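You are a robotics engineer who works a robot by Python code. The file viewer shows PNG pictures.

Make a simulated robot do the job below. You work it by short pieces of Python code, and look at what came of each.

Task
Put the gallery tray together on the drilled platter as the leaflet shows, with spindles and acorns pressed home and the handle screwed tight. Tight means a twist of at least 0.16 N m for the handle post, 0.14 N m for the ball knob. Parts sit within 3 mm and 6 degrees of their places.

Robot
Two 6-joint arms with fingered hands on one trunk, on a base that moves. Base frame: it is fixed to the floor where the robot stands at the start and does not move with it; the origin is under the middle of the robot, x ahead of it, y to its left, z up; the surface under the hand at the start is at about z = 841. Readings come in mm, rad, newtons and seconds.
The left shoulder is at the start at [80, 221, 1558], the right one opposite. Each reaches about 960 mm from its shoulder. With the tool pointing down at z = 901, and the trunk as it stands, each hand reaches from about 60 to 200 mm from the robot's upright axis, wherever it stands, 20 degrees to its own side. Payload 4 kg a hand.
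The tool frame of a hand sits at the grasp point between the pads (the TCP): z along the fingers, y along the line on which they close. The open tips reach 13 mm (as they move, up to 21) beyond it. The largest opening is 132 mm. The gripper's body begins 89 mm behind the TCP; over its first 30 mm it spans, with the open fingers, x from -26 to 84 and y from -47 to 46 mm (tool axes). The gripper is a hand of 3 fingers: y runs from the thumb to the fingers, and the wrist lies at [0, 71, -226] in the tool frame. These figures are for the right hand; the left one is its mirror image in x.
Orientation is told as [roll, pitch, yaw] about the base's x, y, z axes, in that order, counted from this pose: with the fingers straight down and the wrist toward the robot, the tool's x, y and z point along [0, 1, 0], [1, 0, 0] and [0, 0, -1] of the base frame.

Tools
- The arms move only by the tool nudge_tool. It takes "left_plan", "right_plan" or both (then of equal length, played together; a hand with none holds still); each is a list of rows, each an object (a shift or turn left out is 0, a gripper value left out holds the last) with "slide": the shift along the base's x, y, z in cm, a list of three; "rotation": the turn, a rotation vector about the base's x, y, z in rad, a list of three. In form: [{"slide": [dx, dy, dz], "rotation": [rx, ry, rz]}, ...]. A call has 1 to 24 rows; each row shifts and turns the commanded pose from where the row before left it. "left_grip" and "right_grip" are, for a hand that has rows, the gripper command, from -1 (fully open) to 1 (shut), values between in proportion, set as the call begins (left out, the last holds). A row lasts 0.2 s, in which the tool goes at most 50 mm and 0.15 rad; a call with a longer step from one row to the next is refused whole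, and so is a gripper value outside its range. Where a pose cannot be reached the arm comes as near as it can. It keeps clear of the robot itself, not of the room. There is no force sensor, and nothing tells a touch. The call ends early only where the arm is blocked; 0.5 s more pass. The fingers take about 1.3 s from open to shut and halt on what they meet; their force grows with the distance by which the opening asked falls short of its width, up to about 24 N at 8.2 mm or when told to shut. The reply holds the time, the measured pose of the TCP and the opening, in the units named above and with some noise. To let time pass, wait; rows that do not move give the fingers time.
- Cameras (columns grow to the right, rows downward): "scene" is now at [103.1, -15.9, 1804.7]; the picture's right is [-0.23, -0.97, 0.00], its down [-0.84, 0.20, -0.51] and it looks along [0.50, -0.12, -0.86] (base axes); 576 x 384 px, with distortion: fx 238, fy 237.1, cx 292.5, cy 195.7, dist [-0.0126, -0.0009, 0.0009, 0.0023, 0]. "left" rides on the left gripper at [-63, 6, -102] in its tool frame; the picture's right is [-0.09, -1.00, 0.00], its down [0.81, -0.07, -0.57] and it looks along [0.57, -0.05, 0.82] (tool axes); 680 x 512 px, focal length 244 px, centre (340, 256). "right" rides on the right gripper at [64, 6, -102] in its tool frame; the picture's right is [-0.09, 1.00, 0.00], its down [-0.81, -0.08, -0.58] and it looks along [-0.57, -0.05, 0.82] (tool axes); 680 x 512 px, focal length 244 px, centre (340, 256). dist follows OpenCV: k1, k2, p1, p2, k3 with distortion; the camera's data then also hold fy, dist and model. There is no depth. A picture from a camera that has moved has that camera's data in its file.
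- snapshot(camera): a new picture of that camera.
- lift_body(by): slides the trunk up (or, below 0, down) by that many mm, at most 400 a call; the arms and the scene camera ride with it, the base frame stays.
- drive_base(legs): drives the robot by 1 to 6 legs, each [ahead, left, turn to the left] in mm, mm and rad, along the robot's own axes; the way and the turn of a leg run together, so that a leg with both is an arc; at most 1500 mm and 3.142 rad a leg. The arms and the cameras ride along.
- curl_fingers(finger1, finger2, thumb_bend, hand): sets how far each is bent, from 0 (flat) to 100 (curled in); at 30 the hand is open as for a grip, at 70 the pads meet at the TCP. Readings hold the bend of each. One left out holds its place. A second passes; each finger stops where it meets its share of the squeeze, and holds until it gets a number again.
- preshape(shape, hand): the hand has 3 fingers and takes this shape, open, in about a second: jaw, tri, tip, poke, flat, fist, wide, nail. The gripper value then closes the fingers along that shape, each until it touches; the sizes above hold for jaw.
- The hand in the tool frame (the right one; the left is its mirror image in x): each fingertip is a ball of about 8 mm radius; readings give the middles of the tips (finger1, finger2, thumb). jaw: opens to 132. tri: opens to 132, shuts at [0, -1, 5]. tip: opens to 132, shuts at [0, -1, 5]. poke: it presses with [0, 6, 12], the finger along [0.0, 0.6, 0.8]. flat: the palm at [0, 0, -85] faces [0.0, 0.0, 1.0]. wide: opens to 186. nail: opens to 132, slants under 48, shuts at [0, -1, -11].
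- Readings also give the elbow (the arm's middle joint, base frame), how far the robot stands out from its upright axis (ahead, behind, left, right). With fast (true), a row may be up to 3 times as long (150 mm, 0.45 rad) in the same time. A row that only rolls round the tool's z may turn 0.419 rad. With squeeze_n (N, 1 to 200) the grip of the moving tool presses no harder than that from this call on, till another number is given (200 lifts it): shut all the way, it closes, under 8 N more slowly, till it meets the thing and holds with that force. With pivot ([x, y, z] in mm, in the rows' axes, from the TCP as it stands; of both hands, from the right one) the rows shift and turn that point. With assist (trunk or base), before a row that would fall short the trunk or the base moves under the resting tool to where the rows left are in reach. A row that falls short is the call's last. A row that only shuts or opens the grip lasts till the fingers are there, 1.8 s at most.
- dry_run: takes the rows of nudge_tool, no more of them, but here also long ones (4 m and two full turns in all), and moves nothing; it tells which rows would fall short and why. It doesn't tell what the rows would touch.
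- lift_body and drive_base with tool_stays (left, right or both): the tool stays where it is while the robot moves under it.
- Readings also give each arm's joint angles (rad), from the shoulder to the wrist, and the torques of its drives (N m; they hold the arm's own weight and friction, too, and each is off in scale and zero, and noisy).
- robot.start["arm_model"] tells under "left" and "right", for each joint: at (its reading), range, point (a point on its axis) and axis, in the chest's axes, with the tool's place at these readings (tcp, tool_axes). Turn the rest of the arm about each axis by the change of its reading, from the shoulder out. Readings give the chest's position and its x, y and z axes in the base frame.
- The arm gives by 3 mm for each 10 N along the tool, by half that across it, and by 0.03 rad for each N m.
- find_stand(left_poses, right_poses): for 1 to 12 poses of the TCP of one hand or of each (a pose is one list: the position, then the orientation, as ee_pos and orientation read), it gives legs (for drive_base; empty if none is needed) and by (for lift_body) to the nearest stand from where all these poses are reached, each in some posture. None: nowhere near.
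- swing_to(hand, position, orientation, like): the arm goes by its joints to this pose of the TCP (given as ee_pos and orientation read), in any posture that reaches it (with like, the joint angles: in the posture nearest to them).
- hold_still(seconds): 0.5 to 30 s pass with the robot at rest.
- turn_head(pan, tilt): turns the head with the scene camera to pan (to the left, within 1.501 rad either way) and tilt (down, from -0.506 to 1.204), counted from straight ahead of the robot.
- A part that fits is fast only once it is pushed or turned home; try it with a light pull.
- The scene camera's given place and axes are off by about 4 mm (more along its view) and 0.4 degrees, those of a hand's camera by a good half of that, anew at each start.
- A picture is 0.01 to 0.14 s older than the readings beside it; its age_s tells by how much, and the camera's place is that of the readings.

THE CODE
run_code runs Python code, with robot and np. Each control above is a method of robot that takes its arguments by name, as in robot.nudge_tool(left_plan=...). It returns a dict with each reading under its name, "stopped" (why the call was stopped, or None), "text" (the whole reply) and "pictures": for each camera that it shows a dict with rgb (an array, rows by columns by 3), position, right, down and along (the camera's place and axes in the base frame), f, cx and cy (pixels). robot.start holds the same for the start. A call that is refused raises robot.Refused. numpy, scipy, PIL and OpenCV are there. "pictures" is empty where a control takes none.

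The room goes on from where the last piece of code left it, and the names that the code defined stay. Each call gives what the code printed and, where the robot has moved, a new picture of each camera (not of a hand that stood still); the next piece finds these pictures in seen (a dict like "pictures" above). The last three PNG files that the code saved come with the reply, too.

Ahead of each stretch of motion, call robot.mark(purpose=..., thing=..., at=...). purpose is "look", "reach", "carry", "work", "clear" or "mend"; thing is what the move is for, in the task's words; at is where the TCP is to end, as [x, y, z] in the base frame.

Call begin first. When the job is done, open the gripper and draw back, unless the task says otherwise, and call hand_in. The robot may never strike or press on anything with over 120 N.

Request:
begin()

```text
The code runs in /workdir/runs/start0.
time: 0.0
left_ee_pos: [599.9, 221.3, 941.6]
left_orientation: [0.0, -0.003, 0.0]
left_grip_width: 132.0
left_shape: jaw
left_bend: [30.0, 30.0, 30.0]
left_fingertips: [[-11.6, 74.2, 4.9], [12.0, 73.6, 4.8], [-0.2, -75.4, 3.6]]
left_joint angles: [0.0, 0.674, 0.0, 0.656, 0.0, -2.023, 0.0]
left_joint torques: [-2.26, 19.55, 0.9, 8.12, -0.2, -0.76, -0.15]
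left_elbow: [343.8, 219.4, 1290.8]
right_ee_pos: [599.6, -220.5, 942.4]
right_orientation: [0.001, 0.002, 0.0]
right_grip_width: 132.2
right_shape: jaw
right_bend: [30.0, 30.0, 30.0]
right_fingertips: [[12.8, 74.0, 5.4], [-10.8, 73.8, 4.8], [0.7, -74.9, 4.1]]
right_joint angles: [0.0, 0.677, 0.0, 0.651, 0.0, -2.023, 0.0]
right_joint torques: [0.53, 24.1, -1.84, 4.62, 0.09, -0.49, 0.21]
right_elbow: [342.0, -223.2, 1290.6]
trunk travel left (down, up): [-811.0, 29.0]
robot x, y, heading: [-2.2, 1.1, -0.004]
stands out: [726.0, 290.0, 293.0, 293.0]
chest position: [6.3, -0.7, 1558.5]
chest axes: [[1.0, 0.0, -0.0036], [0.0, 1.0, 0.0], [0.0036, 0.0, 1.0]]
head pan, tilt: [-0.234, 1.028]
at 0 s; pictures: scene, right, left
```

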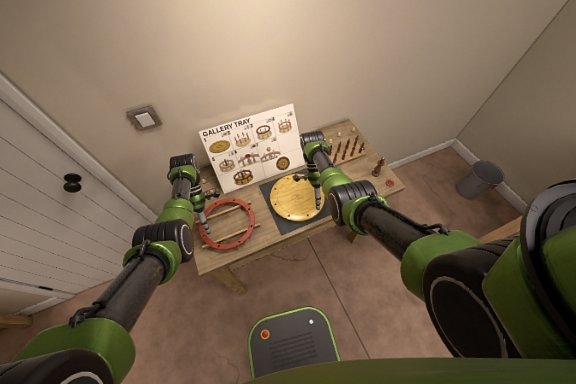

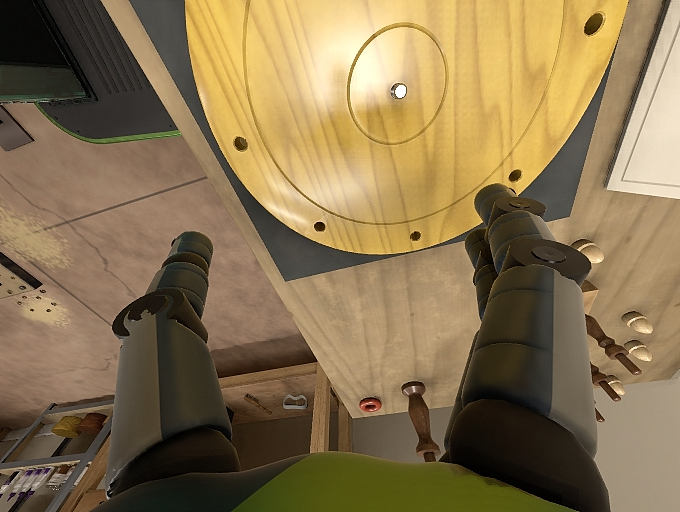

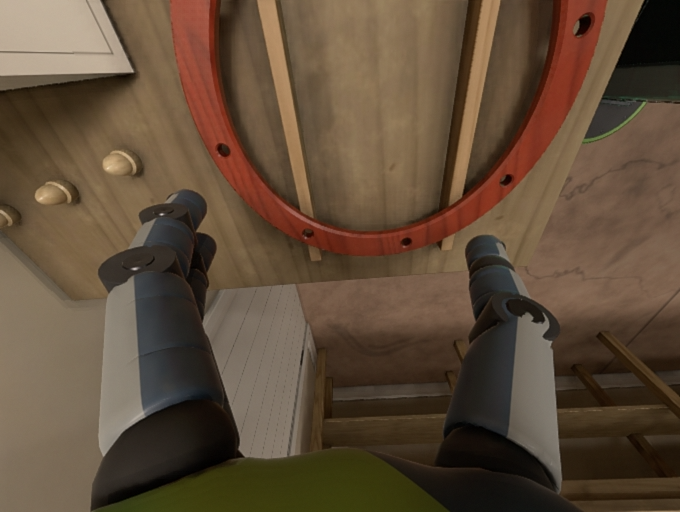

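```python
from PIL import Image
import cv2
print(robot.start.keys())
for k,v in robot.start['pictures'].items():
    print(k,{a:b for a,b in v.items() if a!='rgb'})
print(robot.start['arm_model'])
def save(img,name,box=None,s=1):
    im=Image.fromarray(img)
    if box: im=im.crop(box)
    im=im.resize((int(im.width*s),int(im.height*s)),Image.LANCZOS)
    im.save(name)
sc=robot.start['pictures']['scene']['rgb']
save(sc,'a.png',(190,95,310,200),9)
save(sc,'b.png',(170,100,420,290),5)
```

```text
dict_keys(['stopped', 'text', 'time', 'left_ee_pos', 'left_orientation', 'left_grip_width', 'left_shape', 'left_bend', 'left_fingertips', 'left_joint angles', 'left_joint torques', 'left_elbow', 'right_ee_pos', 'right_orientation', 'right_grip_width', 'right_shape', 'right_bend', 'right_fingertips', 'right_joint angles', 'right_joint torques', 'right_elbow', 'trunk travel left (down, up)', 'robot x, y, heading', 'stands out', 'chest position', 'chest axes', 'head pan, tilt', 'pictures', 'arm_model'])
scene {'position': array([ 103.1,  -15.9, 1804.7]), 'right': array([-2.314e-01, -9.729e-01,  8.000e-04]), 'down': array([-0.8352,  0.1982, -0.513 ]), 'along': array([ 0.4989, -0.1194, -0.8584]), 'f': 238.0, 'cx': 292.5, 'cy': 195.7, 'fy': 237.1, 'dist': array([-0.0126, -0.0009,  0.0009,  0.0023,  0.    ]), 'model': 'radial', 'age_s': 0.019}
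right {'position': array([ 606.8, -158.2, 1044. ]), 'right': array([ 0.9957, -0.0928, -0.0022]), 'down': array([-0.0746, -0.8155,  0.5739]), 'along': array([-0.0551, -0.5713, -0.8189]), 'f': 244.3, 'cx': 340.0, 'cy': 256.0, 'age_s': 0.018}
left {'position': array([ 606.4,  156.8, 1043.6]), 'right': array([-9.957e-01, -9.190e-02, -3.000e-04]), 'down': array([-0.0753,  0.8147,  0.575 ]), 'along': array([-0.0526,  0.5725, -0.8182]), 'f': 244.3, 'cx': 340.0, 'cy': 256.0, 'age_s': 0.021}
{'left': {'at': [0.0, 0.67335, 0.0, 0.65659, 0.0, -2.02353, -0.0007], 'range': [[-1.8675, 1.8675], [-1.15192, 2.16421], [0.0, 0.0], [0.03491, 2.56563], [-2.86234, 2.86234], [-2.00713, 2.00713], [-3.00197, 3.00197]], 'point': [[74.0, 220.8, 104.0], [74.4, 220.8, 0.4], [144.9, 220.8, -87.3], [338.9, 220.9, -268.1], [436.3, 220.9, -330.7], [662.4, 220.9, -385.4], [617.8, 220.9, -439.4]], 'axis': [[-0.0036, 0.0, 1.0], [0.0, -1.0, 0.0], [0.0, 0.0, 0.0], [0.0, -1.0, 0.0], [-0.972, 0.0, 0.2351], [0.0, -1.0, 0.0], [0.6365, 0.0, 0.7712]], 'slides': [False, False, False, False, False, False, False], 'tcp': [593.5, 220.8, -611.6], 'tool_axes': [[0.0005, 1.0, -0.0004], [1.0, -0.0005, 0.0081], [0.0081, -0.0004, -1.0]]}, 'right': {'at': [0.0, 0.67649, 0.0, 0.65136, 0.0, -2.02353, 0.0], 'range': [[-1.8675, 1.8675], [-1.15192, 2.16421], [0.0, 0.0], [0.03491, 2.56563], [-2.86234, 2.86234], [-2.00713, 2.00713], [-3.00197, 3.00197]], 'point': [[74.0, -220.8, 104.0], [74.4, -220.8, 0.4], [145.2, -220.8, -87.1], [339.7, -220.8, -267.3], [437.0, -220.8, -330.1], [663.0, -220.8, -385.3], [618.3, -220.8, -439.1]], 'axis': [[0.0036, 0.0, -1.0], [0.0, -1.0, 0.0], [0.0, 0.0, 0.0], [0.0, -1.0, 0.0], [0.9715, 0.0, -0.2371], [0.0, -1.0, 0.0001], [-0.6382, -0.0001, -0.7699]], 'slides': [False, False, False, False, False, False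, False], 'tcp': [593.6, -220.8, -611.3], 'tool_axes': [[0.0, 1.0, -0.0001], [1.0, 0.0, 0.006], [0.006, -0.0001, -1.0]]}}
at 0 s; pictures: a.png, b.png
```

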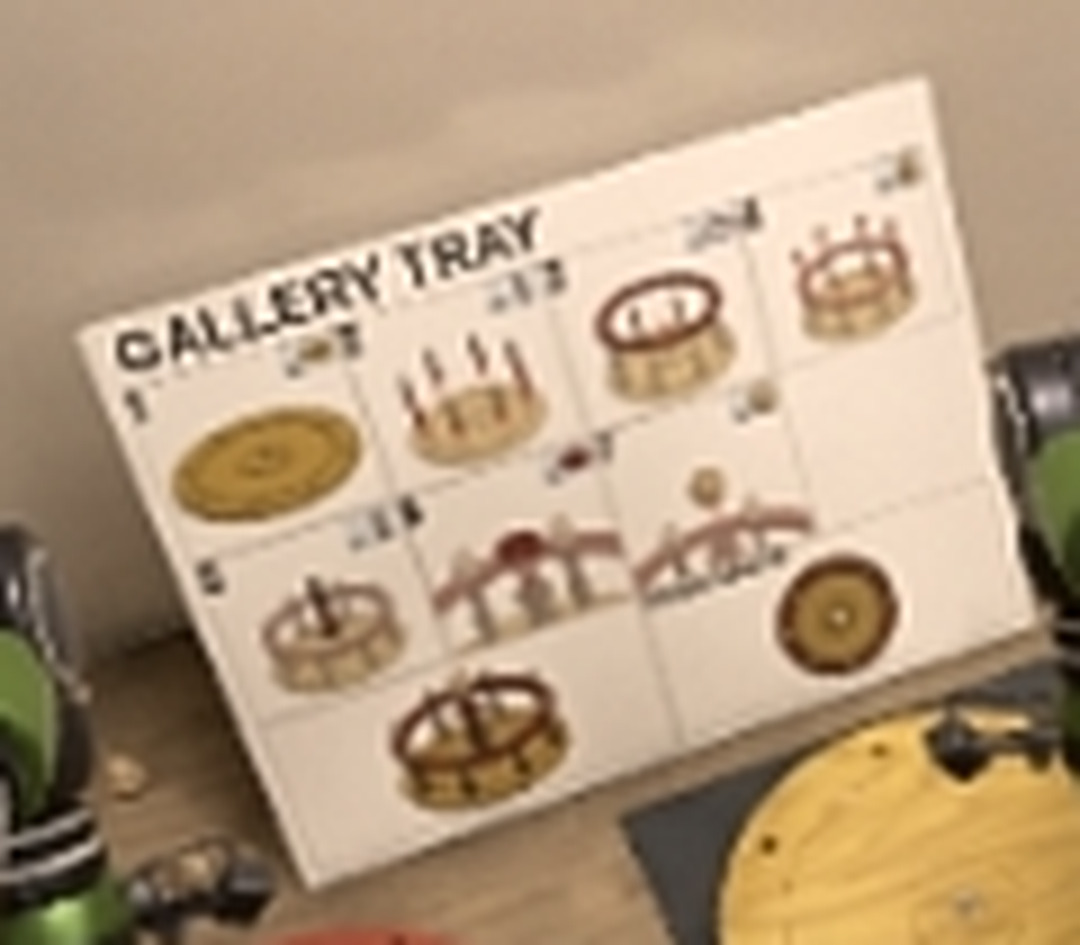

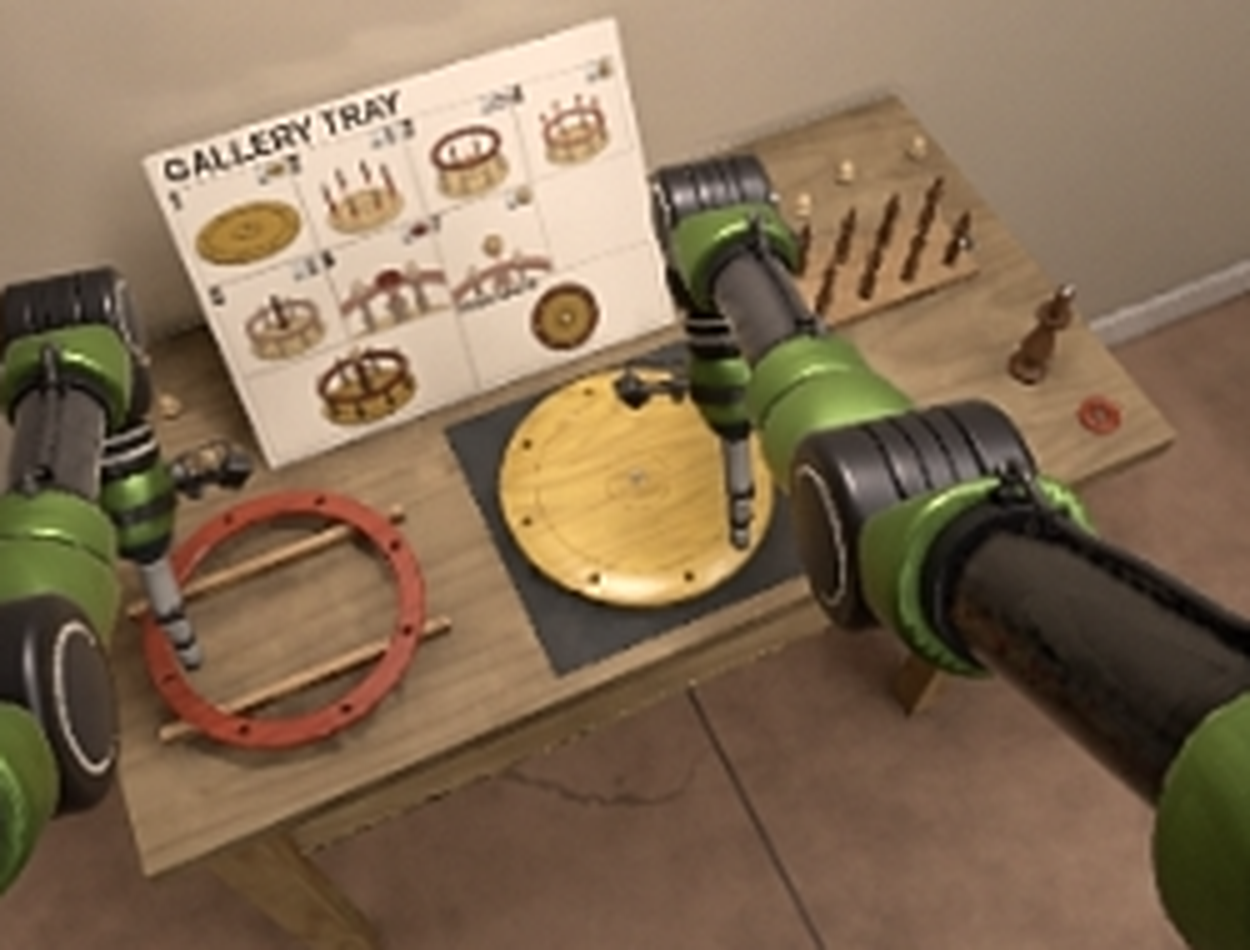

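```python
import time
from scipy.spatial.transform import Rotation as Rot
from scipy.optimize import least_squares
np.set_printoptions(precision=2,suppress=True,linewidth=160)
def Kof(c): return np.array([[c['f'],0,c['cx']],[0,c.get('fy',c['f']),c['cy']],[0,0,1.]])
def Rof(c): return np.array([c['right'],c['down'],c['along']],float)
def ray(c,u,v):
    if c.get('dist') is not None:
        p=cv2.undistortPoints(np.array([[[u,v]]],float),Kof(c),np.array(c['dist'],float))[0,0]
    else: p=[(u-c['cx'])/c['f'],(v-c['cy'])/c['f']]
    d=Rof(c).T@np.array([p[0],p[1],1.]); return d/np.linalg.norm(d)
def onz(c,u,v,z):
    d=ray(c,u,v); o=np.array(c['position']); return o+d*(z-o[2])/d[2]
def proj(c,P):
    P=np.atleast_2d(np.array(P,float)); q=(P-np.array(c['position']))@Rof(c).T
    if c.get('dist') is not None:
        return cv2.projectPoints(q,np.zeros(3),np.zeros(3),Kof(c),np.array(c['dist'],float))[0][:,0]
    return np.c_[c['cx']+c['f']*q[:,0]/q[:,2],c['cy']+c['f']*q[:,1]/q[:,2]]
def tri(obs):
    A=np.zeros((3,3));b=np.zeros(3)
    for c,u,v in obs:
        d=ray(c,u,v);M=np.eye(3)-np.outer(d,d);A+=M;b+=M@np.array(c['position'])
    P=np.linalg.solve(A,b)
    return P,[proj(c,P)[0]-[u,v] for c,u,v in obs]
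def avg(cam,n=6):
    L=[robot.snapshot(camera=cam)['pictures'][cam] for i in range(n)]
    c=dict(L[0]); c['rgb']=np.mean([l['rgb'].astype(float) for l in L],0).round().astype(np.uint8)
    for k in ['position','right','down','along']: c[k]=np.mean([l[k] for l in L],0)
    c['spread']=np.std([l['position'] for l in L],0)
    return c
S0=avg('scene',10);R0=avg('right',8);L0=avg('left',8)
print(S0['spread'],R0['spread'],L0['spread'])
print(R0['position'],L0['position'],S0['position'])
def px(x,y): return (170+x/5-0.5,100+y/5-0.5)
for n,(x,y,z) in dict(platter=(637,483,860),ring=(285,620,860),post=(1028,372,841),washer=(1100,415,845),tblFL=(147,878,841),tblFR=(1175,438,841),tblBR=(895,92,841),lfl=(272,468,841),lfr=(675,325,841),sp1=(820,310,860),sp2=(866,295,860),sp3=(908,277,860),sp4=(950,260,860),ac=(918,150,850),ac2=(845,173,850),ac3=(803,205,850),acl=(168,405,850),rackc=(980,268,855)).items():
    print(n,onz(S0,*px(x,y),z))
save(S0['rgb'],'a.png',(190,95,310,200),9)
save(R0['rgb'],'b.png',None,2)
save(L0['rgb'],'c.png',None,2)
```

```text
[0. 0. 0.] [0. 0. 0.] [0. 0. 0.]
[ 606.8 -158.2 1044. ] [ 606.4  156.8 1043.6] [ 103.1  -15.9 1804.7]
platter [ 645.36 -166.58  860.  ]
ring [581.36 163.48 860.  ]
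post [ 692.03 -580.52  841.  ]
washer [ 625.27 -625.4   845.  ]
tblFL [392.51 294.61 841.  ]
tblFR [ 585.96 -686.82  841.  ]
tblBR [1108.08 -593.79  841.  ]
lfl [752.81 164.53 841.  ]
lfr [ 830.83 -252.93  841.  ]
sp1 [ 801.27 -395.96  860.  ]
sp2 [ 809.15 -447.87  860.  ]
sp3 [ 821.93 -498.1   860.  ]
sp4 [ 833.7  -548.87  860.  ]
ac [1002.8  -580.27  850.  ]
ac2 [ 987.54 -488.69  850.  ]
ac3 [ 952.19 -428.45  850.  ]
acl [843.25 255.8  850.  ]
rackc [ 820.06 -578.04  855.  ]
at 0 s; pictures: a.png, b.png, c.png
```

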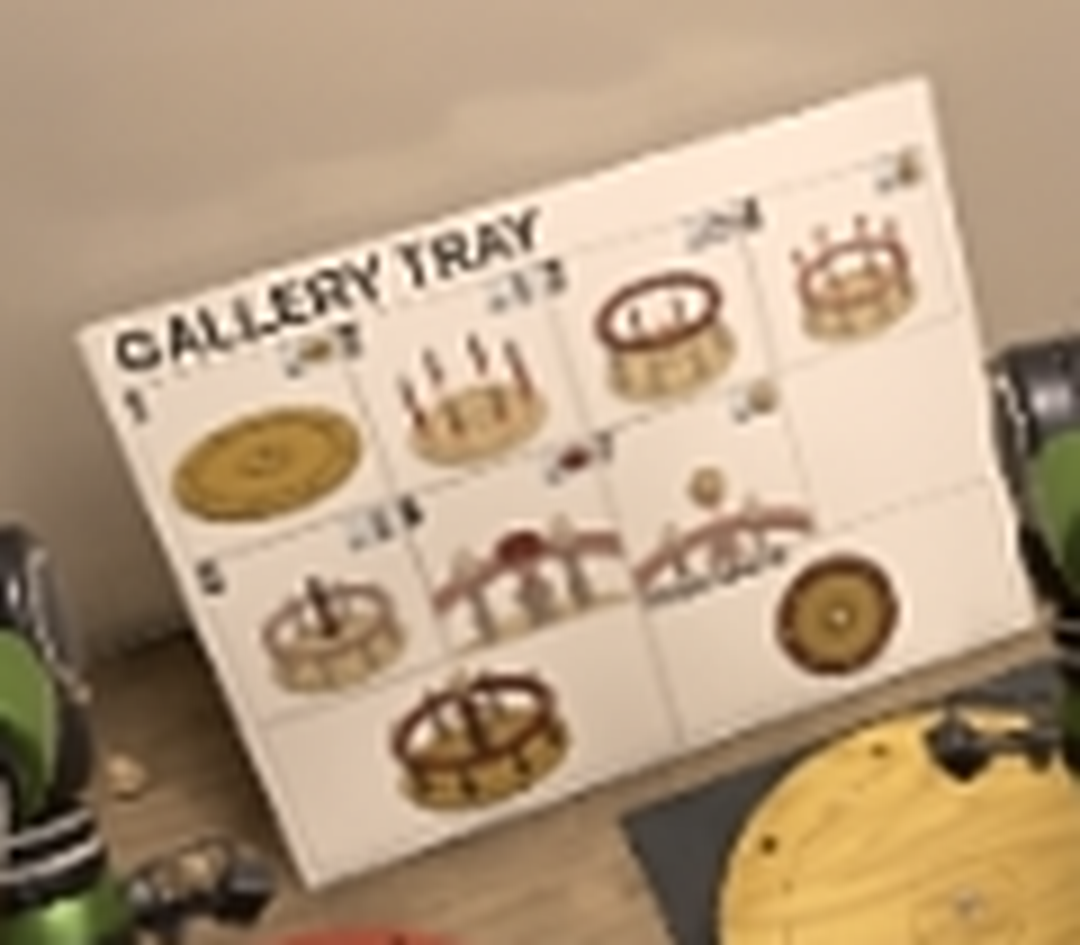

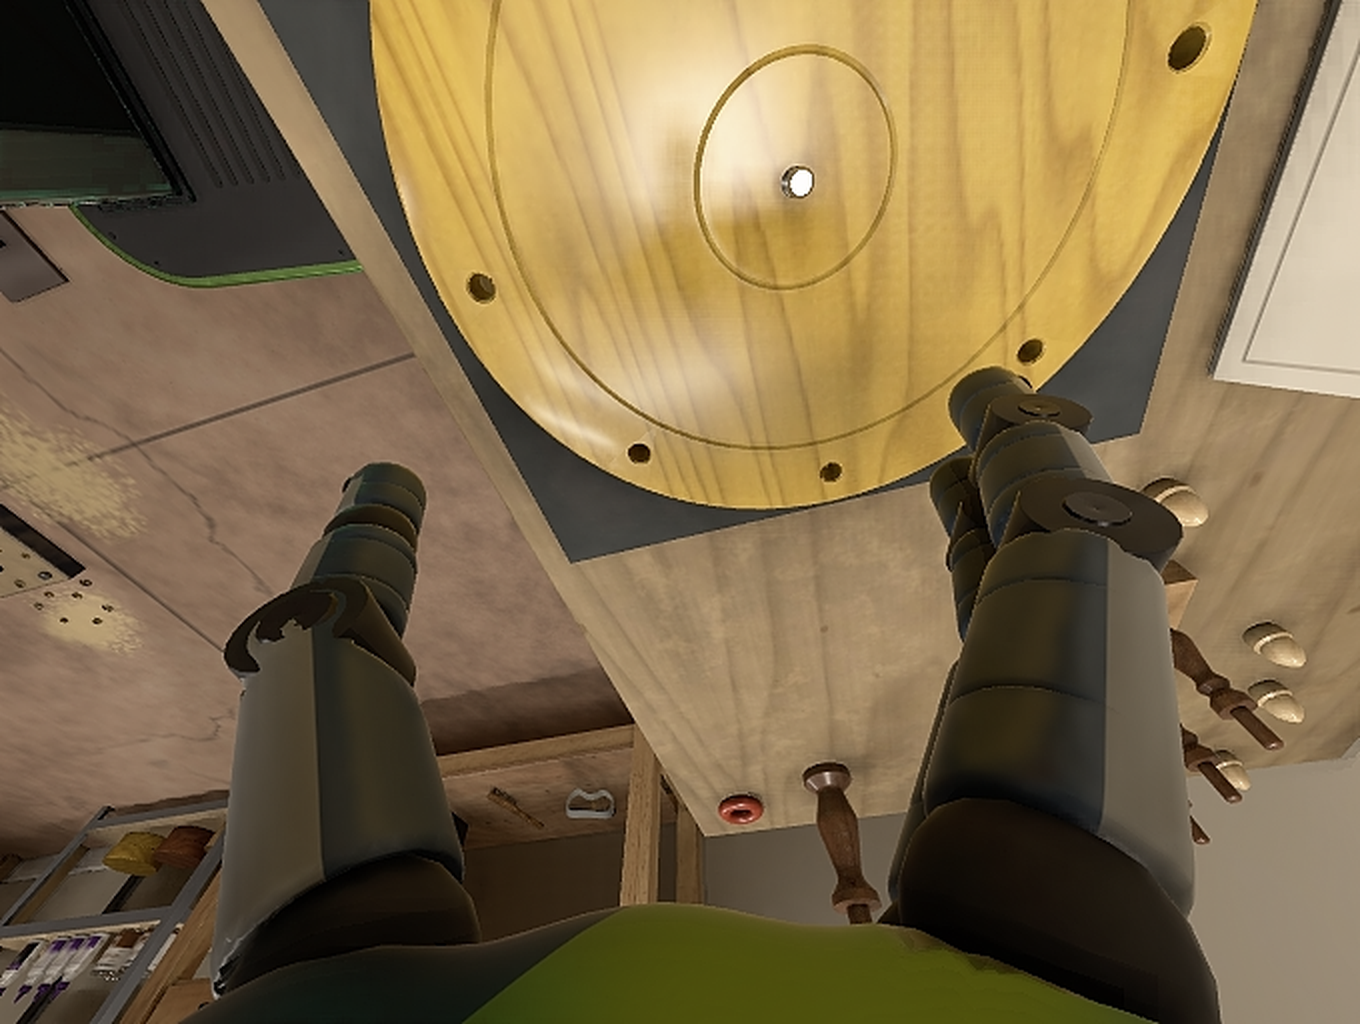

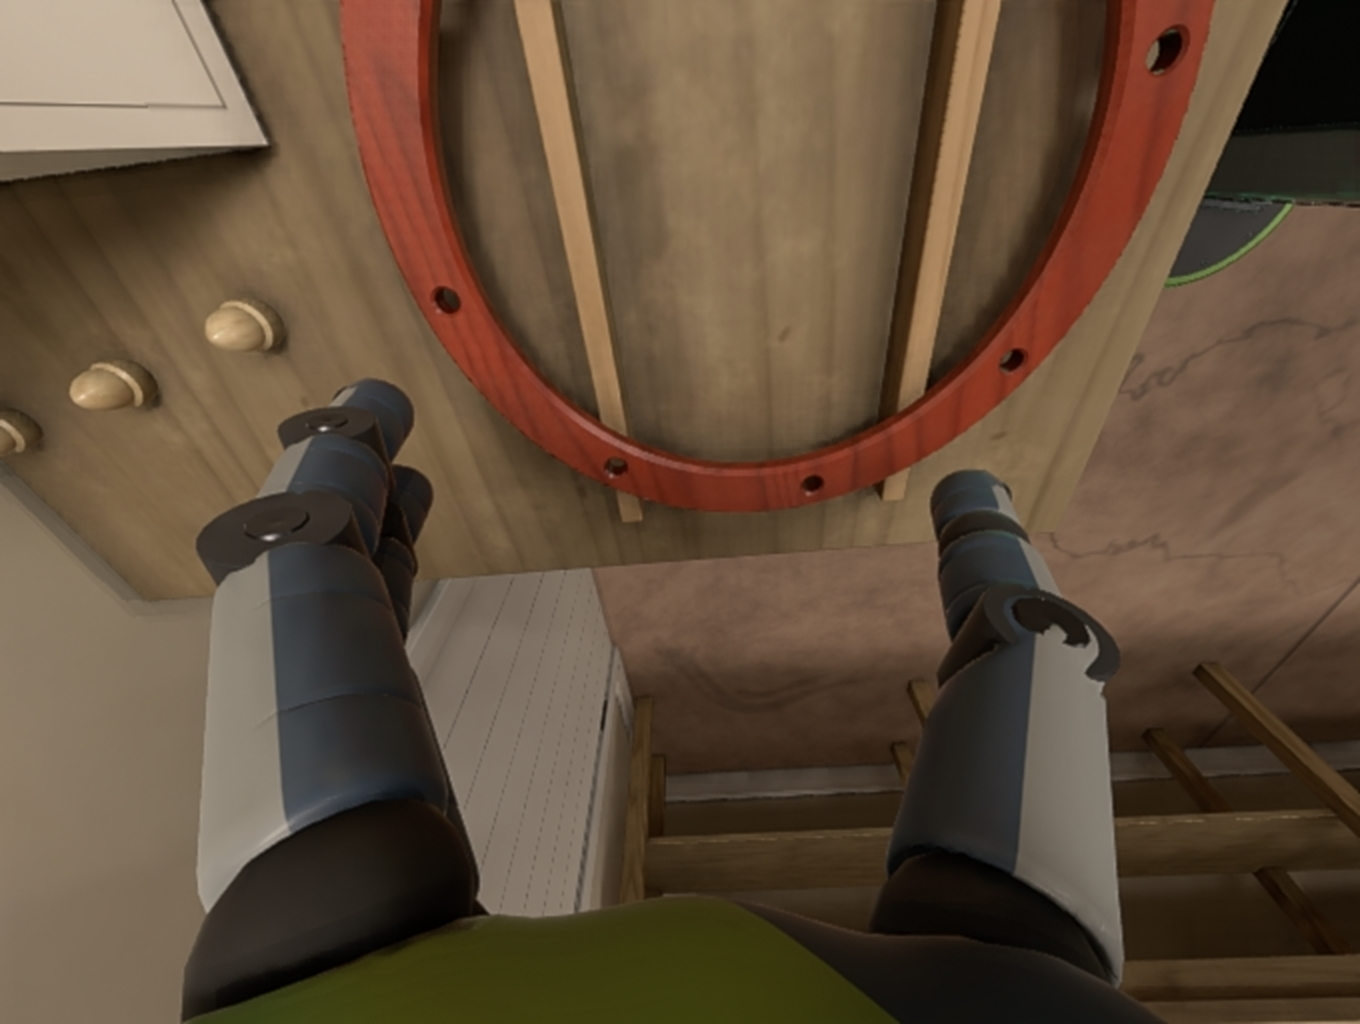

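```python
def circ(P):
    P=np.array(P)[:,:2];A=np.c_[2*P,np.ones(len(P))];s=np.linalg.lstsq(A,(P**2).sum(1),rcond=None)[0]
    c=s[:2];r=np.sqrt(s[2]+c@c);return c,r,np.linalg.norm(P-c,axis=1)-r,np.degrees(np.arctan2(*(P-c).T[::-1]))
h2=lambda x,y:((x-0.5)/2,(y-0.5)/2)
for z in (855,860,865):
    P=[onz(R0,*h2(*p),z) for p in [(481,287),(639,453),(831,471),(1030,350),(1188,47)]]
    print(z,circ(P), onz(R0,*h2(800,182),z+15))
P=[onz(S0,*px(*p),860) for p in [(588,392),(527,443),(527,520),(595,578),(688,576)]]
print(circ(P))
for z in (860,865,870):
    P=[onz(L0,*h2(*p),z) for p in [(446,299),(616,466),(812,483),(1013,359),(1166,50)]]
    print(z,circ(P))
P=[onz(S0,*px(*p),865) for p in [(228,519),(320,501),(394,545),(408,630),(346,708),(245,730),(171,680)]]
print(circ(P))
for p in [(258,326),(128,385),(12,432)]: print('acL',onz(L0,*h2(*p),843))
for p in [(1260,638),(1265,696),(1222,765),(1165,498),(826,774),(741,808)]: print('R',onz(R0,*h2(*p),845))
print(onz(L0,*h2(268,146),841),onz(R0,*h2(1214,378),841))
print([onz(R0,*h2(*p),841) for p in [(570,563),(1142,433),(706,836),(205,0)]])
save(S0['rgb'],'a.png',(310,110,415,200),10)
save(R0['rgb'],'b.png',(340,220,680,470),4)
```

```text
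855 (array([ 641.81, -163.92]), np.float64(111.890843234359), array([-0.19,  0.31, -0.1 , -0.17,  0.15]), array([-168.81, -124.03,  -79.1 ,  -34.18,   10.71])) [ 641.22 -164.31  870.  ]
860 (array([ 640.88, -163.77]), np.float64(108.93076801650889), array([-0.18,  0.3 , -0.1 , -0.16,  0.14]), array([-168.81, -124.03,  -79.1 ,  -34.18,   10.71])) [ 640.23 -164.13  875.  ]
865 (array([ 639.96, -163.62]), np.float64(105.97069279866177), array([-0.18,  0.29, -0.1 , -0.16,  0.14]), array([-168.81, -124.03,  -79.1 ,  -34.18,   10.71])) [ 639.24 -163.95  880.  ]
(array([ 649.77, -167.17]), np.float64(109.31205046396649), array([-0.56,  0.96, -0.43, -0.36,  0.38]), array([  11.67,   55.57,  100.27,  146.47, -169.44]))
860 (array([580.44, 159.51]), np.float64(112.8107717051108), array([-0.05,  0.09, -0.06, -0.01,  0.02]), array([  21.89,   67.03,  111.9 ,  157.06, -158.27]))
865 (array([581.14, 159.43]), np.float64(109.73858293318479), array([-0.05,  0.09, -0.06, -0.01,  0.02]), array([  21.89,   67.03,  111.9 ,  157.06, -158.27]))
870 (array([581.85, 159.36]), np.float64(106.66639416125626), array([-0.05,  0.09, -0.06, -0.01,  0.02]), array([  21.89,   67.03,  111.9 ,  157.06, -158.27]))
(array([589.12, 161.52]), np.float64(109.65735156515294), array([ 0.77,  0.01, -0.96,  0.52,  0.08,  0.51, -0.95]), array([  22.44,  -22.07,  -67.97, -113.55, -158.17,  157.43,  113.57]))
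acL [768.27 222.74 843.  ]
acL [832.92 252.93 843.  ]
acL [897.04 280.79 843.  ]
R [ 933.5  -421.18  845.  ]
R [ 970.66 -482.84  845.  ]
R [ 989.76 -573.67  845.  ]
R [ 828.68 -309.95  845.  ]
R [ 685.05 -560.31  845.  ]
R [ 616.53 -611.77  845.  ]
[743.36 163.12 841.  ] [ 825.01 -251.1   841.  ]
[array([ 529.78, -327.91,  841.  ]), array([ 806.06, -275.04,  841.  ]), array([ 582.51, -674.25,  841.  ]), array([ 471.46, -104.63,  841.  ])]
at 0 s; pictures: a.png, b.png
```

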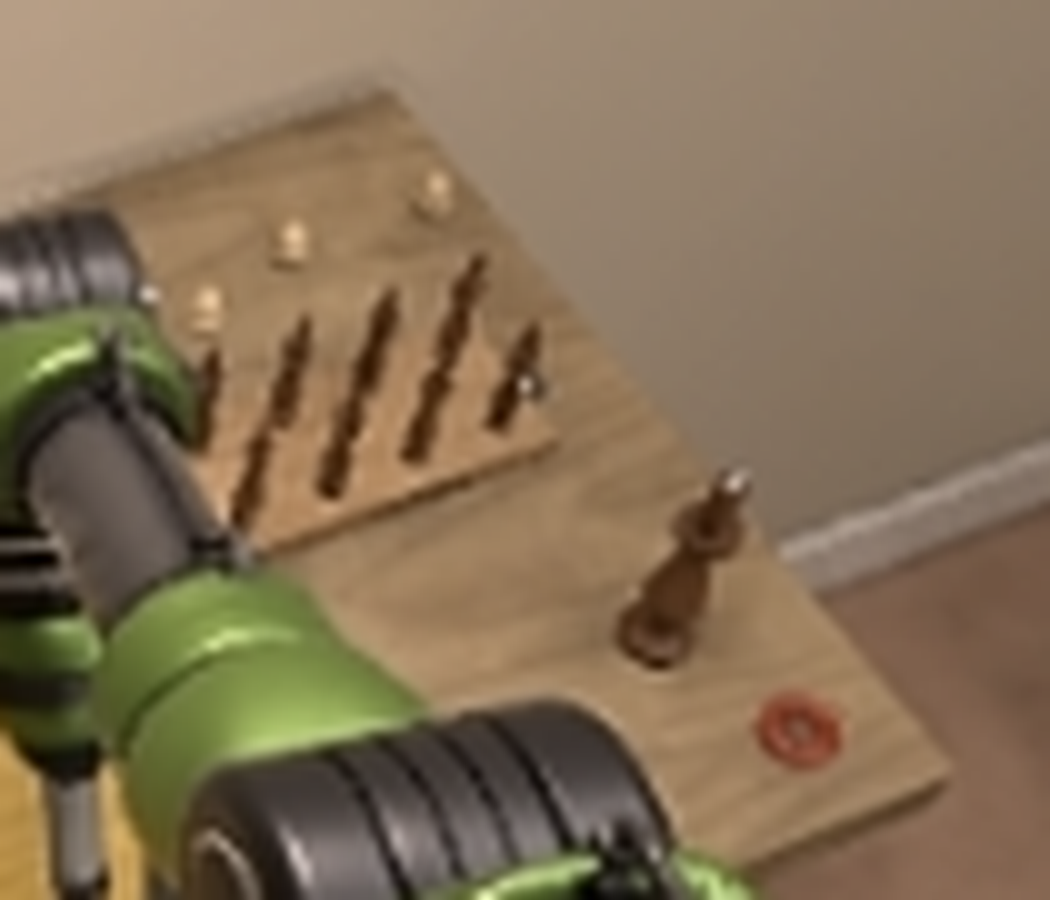

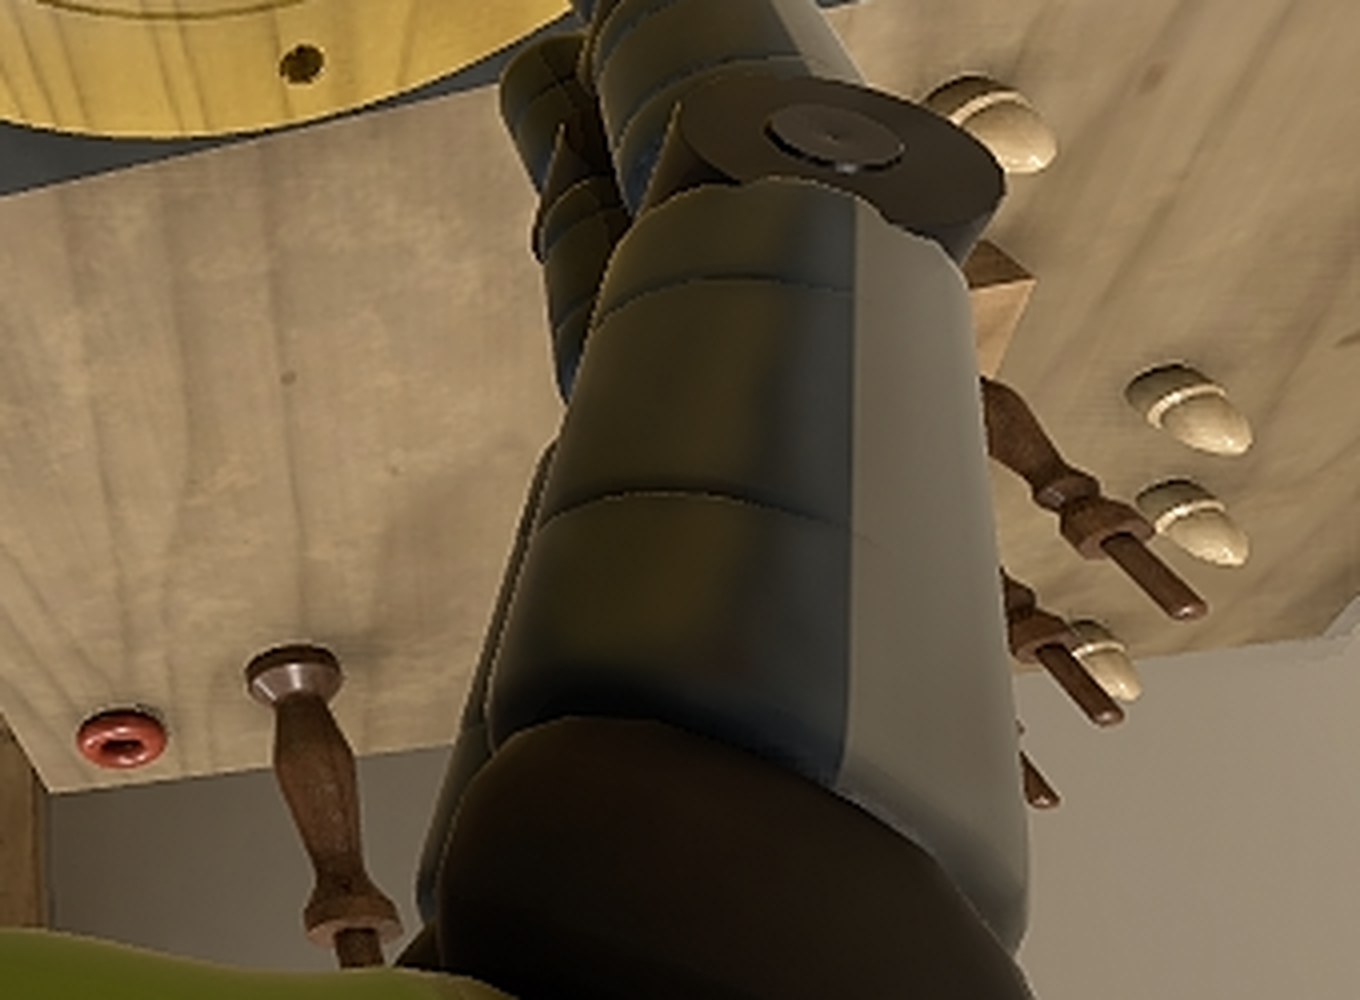

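```python
AM=robot.start['arm_model']
R00=np.array([[0,1,0],[1,0,0],[0,0,-1.]]).T
def ori2R(o): return Rot.from_euler('xyz',o).as_matrix()@R00
def R2ori(R): return Rot.from_matrix(R@R00.T).as_euler('xyz')
def rod(a,t):
    K=np.array([[0,-a[2],a[1]],[a[2],0,-a[0]],[-a[1],a[0],0]]);return np.eye(3)+np.sin(t)*K+(1-np.cos(t))*K@K
IDX=[0,1,3,4,5,6]
for h in AM:
    m=AM[h]; m['_ax']=[np.array(a,float)/max(np.linalg.norm(a),1e-9) for a in m['axis']]; m['_pt']=np.array(m['point'],float)
def fk(h,q,full=False):
    m=AM[h];R=np.eye(3);t=np.zeros(3);pts=[];axs=[]
    for i in IDX:
        a=m['_ax'][i];p=m['_pt'][i]
        pts.append(R@p+t);axs.append(R@a)
        Ri=rod(a,q[i]-m['at'][i]); t=t+R@(p-Ri@p); R=R@Ri
    P=R@np.array(m['tcp'])+t; Rt=R@np.array(m['tool_axes']).T
    return (P,Rt,np.array(pts),np.array(axs)) if full else (P,Rt)
def ik(h,P,Rt,q0,it=40):
    q=np.array(q0,float);rg=np.array(AM[h]['range'])
    for k in range(it):
        p,R,pts,axs=fk(h,q,True)
        e=np.r_[(P-p)/300,Rot.from_matrix(Rt@R.T).as_rotvec()]
        if np.linalg.norm(e)<2e-4: break
        J=np.r_[np.cross(axs,p-pts).T/300,axs.T]
        dq=J.T@np.linalg.solve(J@J.T+1e-4*np.eye(6),e); dq*=min(1,0.4/np.abs(dq).max())
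        q[IDX]+=dq; q=np.clip(q,rg[:,0]-0.02,rg[:,1]+0.02)
    return q,np.linalg.norm(e)
def Rz(a): return rod(np.array([0,0,1.]),a)
def toChest(P,R,st):  # st=(x,y,heading,chest z)
    Rb=Rz(st[2]); c=np.array([st[0],st[1],st[3]])+Rb@np.array([6.3,0,0])
    return Rb.T@(np.array(P)-c),Rb.T@R
def sweep(h,P,st,yaws,q0=None):
    q=np.array(AM[h]['at']) if q0 is None else q0;out=[]
    for y in yaws:
        p,R=toChest(P,ori2R([0,0,np.radians(y)]),st); q,e=ik(h,p,R,q); out.append((y,q.copy(),e))
    return out
for dz in (0,-200):
  for sgn in (1,-1):
    print('dz',dz)
    for y,q,e in sweep('right',[640,-164,1000],(0,0,0,1558+dz),sgn*np.arange(0,361,10))[::3]: print(y,q[IDX],round(e,3))
# leaflet corners, base front
def sp(x,y): return (190+x/9-0.5,95+y/9-0.5)
BL=onz(S0,*sp(310,890),841);BR=onz(S0,*sp(1040,625),841)
print(BL,BR,np.linalg.norm(BL-BR))
for z in (950,1000,1050,1100):
    a=onz(S0,*sp(75,333),z);b=onz(S0,*sp(925,75),z);print(z,a,b,np.linalg.norm(a-b),np.linalg.norm(a-BL),np.linalg.norm(b-BR))
for z in (200,300,400): print(z,onz(S0,290,308,z),onz(S0,250,335,z),onz(S0,333,325,z))
```

```text
dz 0
0 [-0.09  0.86  0.47  0.06 -2.03  0.1 ] 0.004
30 [-0.15  0.81  0.56 -0.27 -2.02 -0.41] 0.0
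60 [-0.2   0.69  0.79 -0.54 -1.93 -0.93] 0.0
90 [-0.22  0.56  1.02 -0.69 -1.72 -1.4 ] 0.0
120 [-0.22  0.43  1.22 -0.67 -1.44 -1.86] 0.0
150 [-0.18  0.34  1.36 -0.47 -1.18 -2.37] 0.0
180 [-0.12  0.3   1.42 -0.09 -1.03 -3.01] 0.0
210 [-0.04  0.37  1.36  0.34 -1.11 -3.02] 0.687
240 [-0.    0.58  1.06  0.61 -1.3  -3.02] 1.282
270 [-0.01  1.07  0.31  0.76 -1.3  -3.02] 2.049
300 [-0.11  1.09  0.2   0.65 -1.58 -3.02] 2.205
330 [-0.24  1.    0.35  0.52 -1.66 -3.02] 2.551
360 [-0.42  1.09  0.01  0.26 -1.67 -3.02] 2.966
dz 0
0 [-0.09  0.86  0.47  0.06 -2.03  0.1 ] 0.004
-30 [-0.03  0.77  0.64  0.38 -2.    0.61] 0.0
-60 [ 0.01  0.64  0.88  0.62 -1.86  1.12] 0.0
-90 [ 0.02  0.51  1.1   0.7  -1.62  1.58] 0.0
-120 [ 0.01  0.39  1.28  0.61 -1.33  2.04] 0.0
-150 [-0.04  0.32  1.39  0.34 -1.1   2.6 ] 0.0
-180 [-0.12  0.31  1.41 -0.09 -1.03  3.02] 0.265
-210 [-0.18  0.43  1.28 -0.47 -1.18  3.02] 0.928
-240 [-0.2   0.73  0.81 -0.67 -1.34  3.02] 1.52
-270 [-0.18  1.15  0.17 -0.8  -1.36  3.02] 2.044
-300 [-0.05  1.27  0.01 -0.64 -1.39  3.02] 2.409
-330 [ 0.15  0.91  0.47 -0.32 -1.87  3.02] 2.788
-360 [ 0.27  1.06  0.01 -0.21 -1.67  3.02] 3.114
dz -200
0 [-0.07  0.86  1.31  0.16 -2.03  0.21] 1.056
30 [-0.18  0.84  1.23 -0.51 -2.03 -0.74] 0.835
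60 [-0.21  0.76  1.28 -0.78 -2.03 -1.33] 0.457
90 [-0.23  0.66  1.44 -0.82 -2.03 -1.78] 0.101
120 [-0.22  0.57  1.61 -0.69 -1.85 -2.18] 0.0
150 [-0.18  0.49  1.73 -0.43 -1.65 -2.6 ] 0.0
180 [-0.12  0.46  1.79 -0.07 -1.56 -3.02] 0.031
210 [-0.04  0.5   1.73  0.3  -1.6  -3.02] 0.511
240 [-0.01  0.63  1.55  0.6  -1.75 -3.02] 0.957
270 [-0.04  0.82  1.24  0.75 -1.91 -3.02] 1.396
300 [-0.14  1.16  0.53  0.68 -1.91 -3.02] 1.992
330 [-0.23  1.38  0.02  0.63 -1.87 -3.02] 2.416
360 [-0.3   1.31  0.01  0.86 -1.96 -3.02] 2.714
dz -200
0 [-0.07  0.86  1.31  0.16 -2.03  0.21] 1.056
-30 [-0.    0.82  1.23  0.65 -2.03  0.99] 0.686
-60 [ 0.02  0.72  1.34  0.82 -2.03  1.52] 0.316
-90 [ 0.02  0.62  1.51  0.79 -2.01  1.94] 0.0
-120 [ 0.01  0.53  1.66  0.61 -1.76  2.34] 0.0
-150 [-0.04  0.48  1.76  0.3  -1.6   2.77] 0.0
-180 [-0.12  0.47  1.78 -0.07 -1.56  3.02] 0.219
-210 [-0.18  0.55  1.68 -0.43 -1.65  3.02] 0.688
-240 [-0.19  0.7   1.45 -0.68 -1.81  3.02] 1.124
-270 [-0.14  0.91  1.07 -0.76 -1.96  3.02] 1.586
-300 [-0.03  1.49  0.01 -0.59 -1.73  3.02] 2.23
-330 [ 0.01  1.32  0.26 -0.8  -1.99  3.02] 2.471
-360 [ 0.14  1.07  0.41 -0.93 -2.03  2.99] 2.987
[751.13 164.46 841.  ] [ 833.67 -256.63  841.  ] 429.1098031643347
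950 [1076.85  241.1   950.  ] [1179.61 -270.95  950.  ] 522.2583470786026 351.91486619030275 362.9815403918887
1000 [1019.88  226.07 1000.  ] [1116.63 -256.03 1000.  ] 491.7062032223604 318.28047788828485 324.5709422387848
1050 [ 962.92  211.03 1050.  ] [1053.65 -241.11 1050.  ] 461.15405936611836 301.1690321210355 303.8323311573212
1100 [ 905.95  196.   1100.  ] [ 990.68 -226.19 1100.  ] 430.6019155098762 303.3892597926268 304.3993518347678
200 [256.34 -37.2  200.  ] [169.3  223.09 200.  ] [ 107.69 -264.43  200.  ]
300 [246.79 -35.87 300.  ] [165.17 208.19 300.  ] [ 107.41 -248.94  300.  ]
400 [237.24 -34.54 400.  ] [161.05 193.3  400.  ] [ 107.12 -233.45  400.  ]
at 0 s; pictures: none, as the robot has not moved
```

```python
TH=np.radians(10.9);U=np.array([np.cos(TH),np.sin(TH),0]);V=np.array([-np.sin(TH),np.cos(TH),0])
PC=np.array([641.,-164,859])
def margin(h,P,yaw,st,tilt=None):
    p,R=toChest(P,ori2R([0,0,np.radians(yaw)]),st)
    rel=np.radians(yaw)-st[2]
    sg=1 if h=='right' else -1
    q0=np.array([0,0.5,0,1.1,-0.6*np.sin(rel)*sg,-1.6,-rel*sg*0.95])
    q,e=ik(h,p,R,q0,60); rg=np.array(AM[h]['range'])
    mg=np.minimum(q-rg[:,0],rg[:,1]-q); mg[3]=min(mg[3],q[3]-0.15)
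    return (mg[IDX].min() if e<2e-3 else -e),q
print(margin('left',[600,200,1000],-90,(0,0,0,1558)),margin('right',[600,-200,1000],90,(0,0,0,1558)))
RP=[(800,-396,925),(800,-396,980),(885,-520,925),(885,-520,980),(990,-574,855),(933,-421,855),(829,-310,855),(688,-570,940),(620,-615,850)]
RP+=[tuple(PC+110*np.array([np.cos(a),np.sin(a),0])+[0,0,dz]) for a in TH+np.arange(4)*np.pi/2 for dz in (60,140)]+[tuple(PC+[0,0,180])]
LP=[(768,223,855),(897,281,855),(581-20,159+108,860)]+[tuple(PC+110*np.array([np.cos(a),np.sin(a),0])+[0,0,dz]) for a in TH+np.arange(3)*np.pi/2 for dz in (70,140)]
res=[]
for d in (400,440,480):
  for lat in (-60,0,60):
    for cz in (1400,1460,1520):
        b=PC-d*U+lat*V; st=(b[0],b[1],TH,cz)
        mr=[max(margin('right',P,y,st)[0] for y in (100,130,160)) for P in RP]
        ml=[max(margin('left',P,y,st)[0] for y in (-80,-110,-140)) for P in LP]
        print(d,lat,cz,round(min(mr),2),np.argmin(mr),round(min(ml),2),np.argmin(ml))
```

```text
(np.float64(0.24681711042612298), array([-0.18,  0.4 ,  0.  ,  1.26, -0.7 , -1.76, -1.5 ])) (np.float64(0.24705351725534075), array([-0.17,  0.4 ,  0.  ,  1.26, -0.7 , -1.76, -1.5 ]))
400 -60 1400 -0.17 14 -0.01 8
400 -60 1460 -0.0 14 -0.05 1
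400 -60 1520 0.11 14 -0.16 1
400 0 1400 -0.12 14 -0.1 8
400 0 1460 0.03 14 0.04 8
400 0 1520 0.16 14 -0.14 1
400 60 1400 -0.03 14 -0.14 8
400 60 1460 0.11 14 -0.01 8
400 60 1520 -0.07 4 -0.12 1
440 -60 1400 -0.08 14 -0.06 1
440 -60 1460 0.04 14 -0.15 1
440 -60 1520 -0.07 4 -0.27 1
440 0 1400 -0.04 14 -0.02 8
440 0 1460 0.09 14 -0.11 1
440 0 1520 -0.11 4 -0.24 1
440 60 1400 0.01 14 -0.06 8
440 60 1460 -0.05 4 -0.09 1
440 60 1520 -0.16 4 -0.23 1
480 -60 1400 -0.0 14 -0.18 1
480 -60 1460 -0.04 4 -0.28 1
480 -60 1520 -0.16 4 -0.38 1
480 0 1400 0.01 14 -0.14 1
480 0 1460 -0.1 4 -0.25 1
480 0 1520 -0.2 4 -0.36 1
480 60 1400 -0.06 4 -0.12 1
480 60 1460 -0.16 4 -0.23 1
480 60 1520 -0.25 4 -0.34 1
at 0 s; pictures: none, as the robot has not moved
```

```python
Z=np.array([0,0,1.])
def Ryaw(deg): return ori2R([0,0,np.radians(deg)])
CMD={'left':[np.array([600.,221,942]),Ryaw(0)],'right':[np.array([600.,-221,942]),Ryaw(0)]}
LAST={'r':robot.start}
PICS=[]
def meas(h,r=None):
    r=r or LAST['r']; return np.array(r[h+'_ee_pos'],float),ori2R(r[h+'_orientation'])
def rv(R): return Rot.from_matrix(R).as_rotvec()
def rm(v): return Rot.from_rotvec(v).as_matrix()
def dense(start,wps,blend=25):
    pts=[start]+list(wps);P=[];Rs=[]
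    for (p0,r0),(p1,r1) in zip(pts[:-1],pts[1:]):
        p0=np.array(p0,float);p1=np.array(p1,float)
        w=rv(r1@r0.T);n=max(2,int(max(np.linalg.norm(p1-p0),np.linalg.norm(w)*330)/1.0))
        for t in np.arange(n)/n: P.append(p0+t*(p1-p0));Rs.append(rm(w*t)@r0)
    P.append(np.array(pts[-1][0],float));Rs.append(pts[-1][1]);P=np.array(P)
    if blend and len(wps)>1:
        Q=P.copy()
        for i in range(len(P)):
            k=min(blend,i,len(P)-1-i); Q[i]=P[i-k:i+k+1].mean(0)
        P=Q
    return P,Rs
def mkrows(start,wps,v=42,n=None,blend=25):
    P,Rs=dense(start,wps,blend)
    ds=np.array([max(np.linalg.norm(P[i+1]-P[i]),np.linalg.norm(rv(Rs[i+1]@Rs[i].T))*320) for i in range(len(P)-1)])+1e-9
    s=np.r_[0,np.cumsum(ds)];L=s[-1]
    if n is None: n=max(1,int(np.ceil(L/v+1.1))) if L>3 else 1
    w=np.ones(n)
    if n>=3: w[0]=0.55;w[-1]=0.4
    tt=np.cumsum(w)/w.sum()*L
    rows=[];p,R=np.array(start[0],float),start[1]
    for t in tt:
        x=np.interp(t,s,np.arange(len(s)));i=min(int(x),len(s)-2);f=x-i
        p1=P[i]*(1-f)+P[i+1]*f;R1=rm(rv(Rs[i+1]@Rs[i].T)*f)@Rs[i]
        rows.append({'slide':[float(a) for a in (p1-p)/10],'rotation':[float(a) for a in rv(R1@R.T)]});p,R=p1,R1
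    return rows
def plan(left=None,right=None,v=42,blend=25,n=None):
    W={h:w for h,w in (('left',left),('right',right)) if w is not None}
    if n is None: n=max(len(mkrows(CMD[h],w,v,blend=blend)) for h,w in W.items())
    return {h+'_plan':mkrows(CMD[h],w,v,n,blend) for h,w in W.items()}
def report(r,hs):
    for h in hs:
        p,R=meas(h,r)
        print(f"t={r['time']:.1f} {h} pos",p,'err',p-CMD[h][0],'rot err(mrad)',rv(R@CMD[h][1].T)*1000,'w',r[h+'_grip_width'],'stopped:',r['stopped'])
def run(pl,quiet=False,**kw):
    hs=[k[:-5] for k in pl];n=len(pl[hs[0]+'_plan'])
    for a in range(0,n,24):
        sub={k:v[a:a+24] for k,v in pl.items()}
        r=robot.nudge_tool(**sub,**kw);LAST['r']=r
        for h in hs:
            for row in sub[h+'_plan']:
                CMD[h][0]=CMD[h][0]+10*np.array(row.get('slide',[0,0,0]));CMD[h][1]=rm(row.get('rotation',[0,0,0]))@CMD[h][1]
        if r['stopped']: print(r['text']);raise RuntimeError('stopped: '+str(r['stopped']))
    if not quiet: report(r,hs)
    return r
def go(left=None,right=None,v=42,blend=25,n=None,quiet=False,**kw): return run(plan(left,right,v,blend,n),quiet,**kw)
def dry(left=None,right=None,v=42):
    r=robot.dry_run(**plan(left,right,v));print(r['text'])
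Cl=np.array([868,-24,970.]);nl=-0.866*U+0.5*Z
Rl=rm(-V*np.radians(44))@Ryaw(101)
Pl=Cl+290*nl-Rl@np.array([64,6,-102.])
print(Pl,Rl[:,2],Pl+Rl@[0,71,-226])
LW=[([585,240,1000],Ryaw(30)),([560,267,1010],Ryaw(101))]
RW=[([610,-200,1010],rm(-V*0.1)@Ryaw(30)),(Pl,Rl)]
print(len(plan(LW,RW)['left_plan']))
dry(LW,RW)
```

```text
[ 737.3   -55.17 1086.09] [ 0.68  0.13 -0.72] [ 569.62  -15.15 1248.58]
16
left hand would fall short: row 1, 2, 3, 4, 5, 6, 8 (row 1: joint 5 at its end (1 is at the shoulder); short by 8.0 mm and 0.052 rad; another posture of the arm reaches the last pose; with assist the robot looks for a place from which the rows are in reach)
right hand would fall short: row 1, 2, 3, 4, 5 (row 1: joint 5 at its end (1 is at the shoulder); short by 9.0 mm and 0.052 rad; another posture of the arm reaches the last pose; with assist the robot looks for a place from which the rows are in reach)
left fingertips at the last pose, as now bent (base frame): [[556.0, 342.0, 1007.0], [532.0, 338.0, 1007.0], [572.0, 194.0, 1008.0]]
right fingertips at the last pose, as now bent (base frame): [[717.0, 17.0, 1076.0], [734.0, 20.0, 1092.0], [753.0, -128.0, 1085.0]]
at 0 s; pictures: scene
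```

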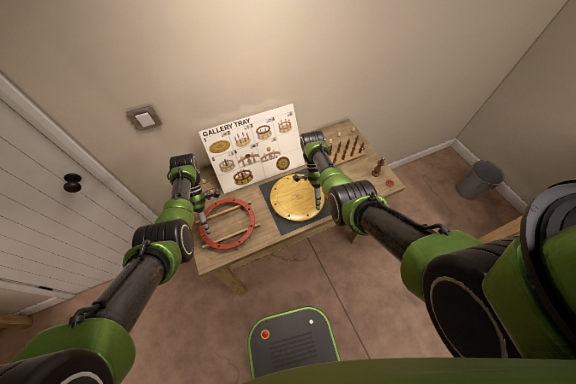

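```python
Yv=np.array([0,1.,0])
LW=[([605,228,965],rm(-Yv*0.25)@Ryaw(12)),([590,245,1000],rm(-Yv*0.28)@Ryaw(55)),([560,267,1000],Ryaw(101))]
RW=[([615,-210,975],rm(-Yv*0.3)@Ryaw(12)),(Pl,Rl)]
print(len(plan(LW,RW)['left_plan']))
dry(LW,RW)
```

```text
16
left hand would fall short: row 1, 2, 3, 4, 5, 6, 7, 8, 9 (row 1: joint 5 at its end (1 is at the shoulder); short by 5.0 mm and 0.052 rad; another posture of the arm reaches the last pose; with assist the robot looks for a place from which the rows are in reach)
right hand would fall short: row 1, 2, 3 (row 1: joint 5 at its end (1 is at the shoulder); short by 7.0 mm and 0.052 rad; another posture of the arm reaches the last pose; with assist the robot looks for a place from which the rows are in reach)
left fingertips at the last pose, as now bent (base frame): [[556.0, 341.0, 997.0], [532.0, 337.0, 997.0], [572.0, 193.0, 997.0]]
right fingertips at the last pose, as now bent (base frame): [[717.0, 16.0, 1076.0], [734.0, 20.0, 1092.0], [753.0, -129.0, 1085.0]]
at 0 s; pictures: scene
```

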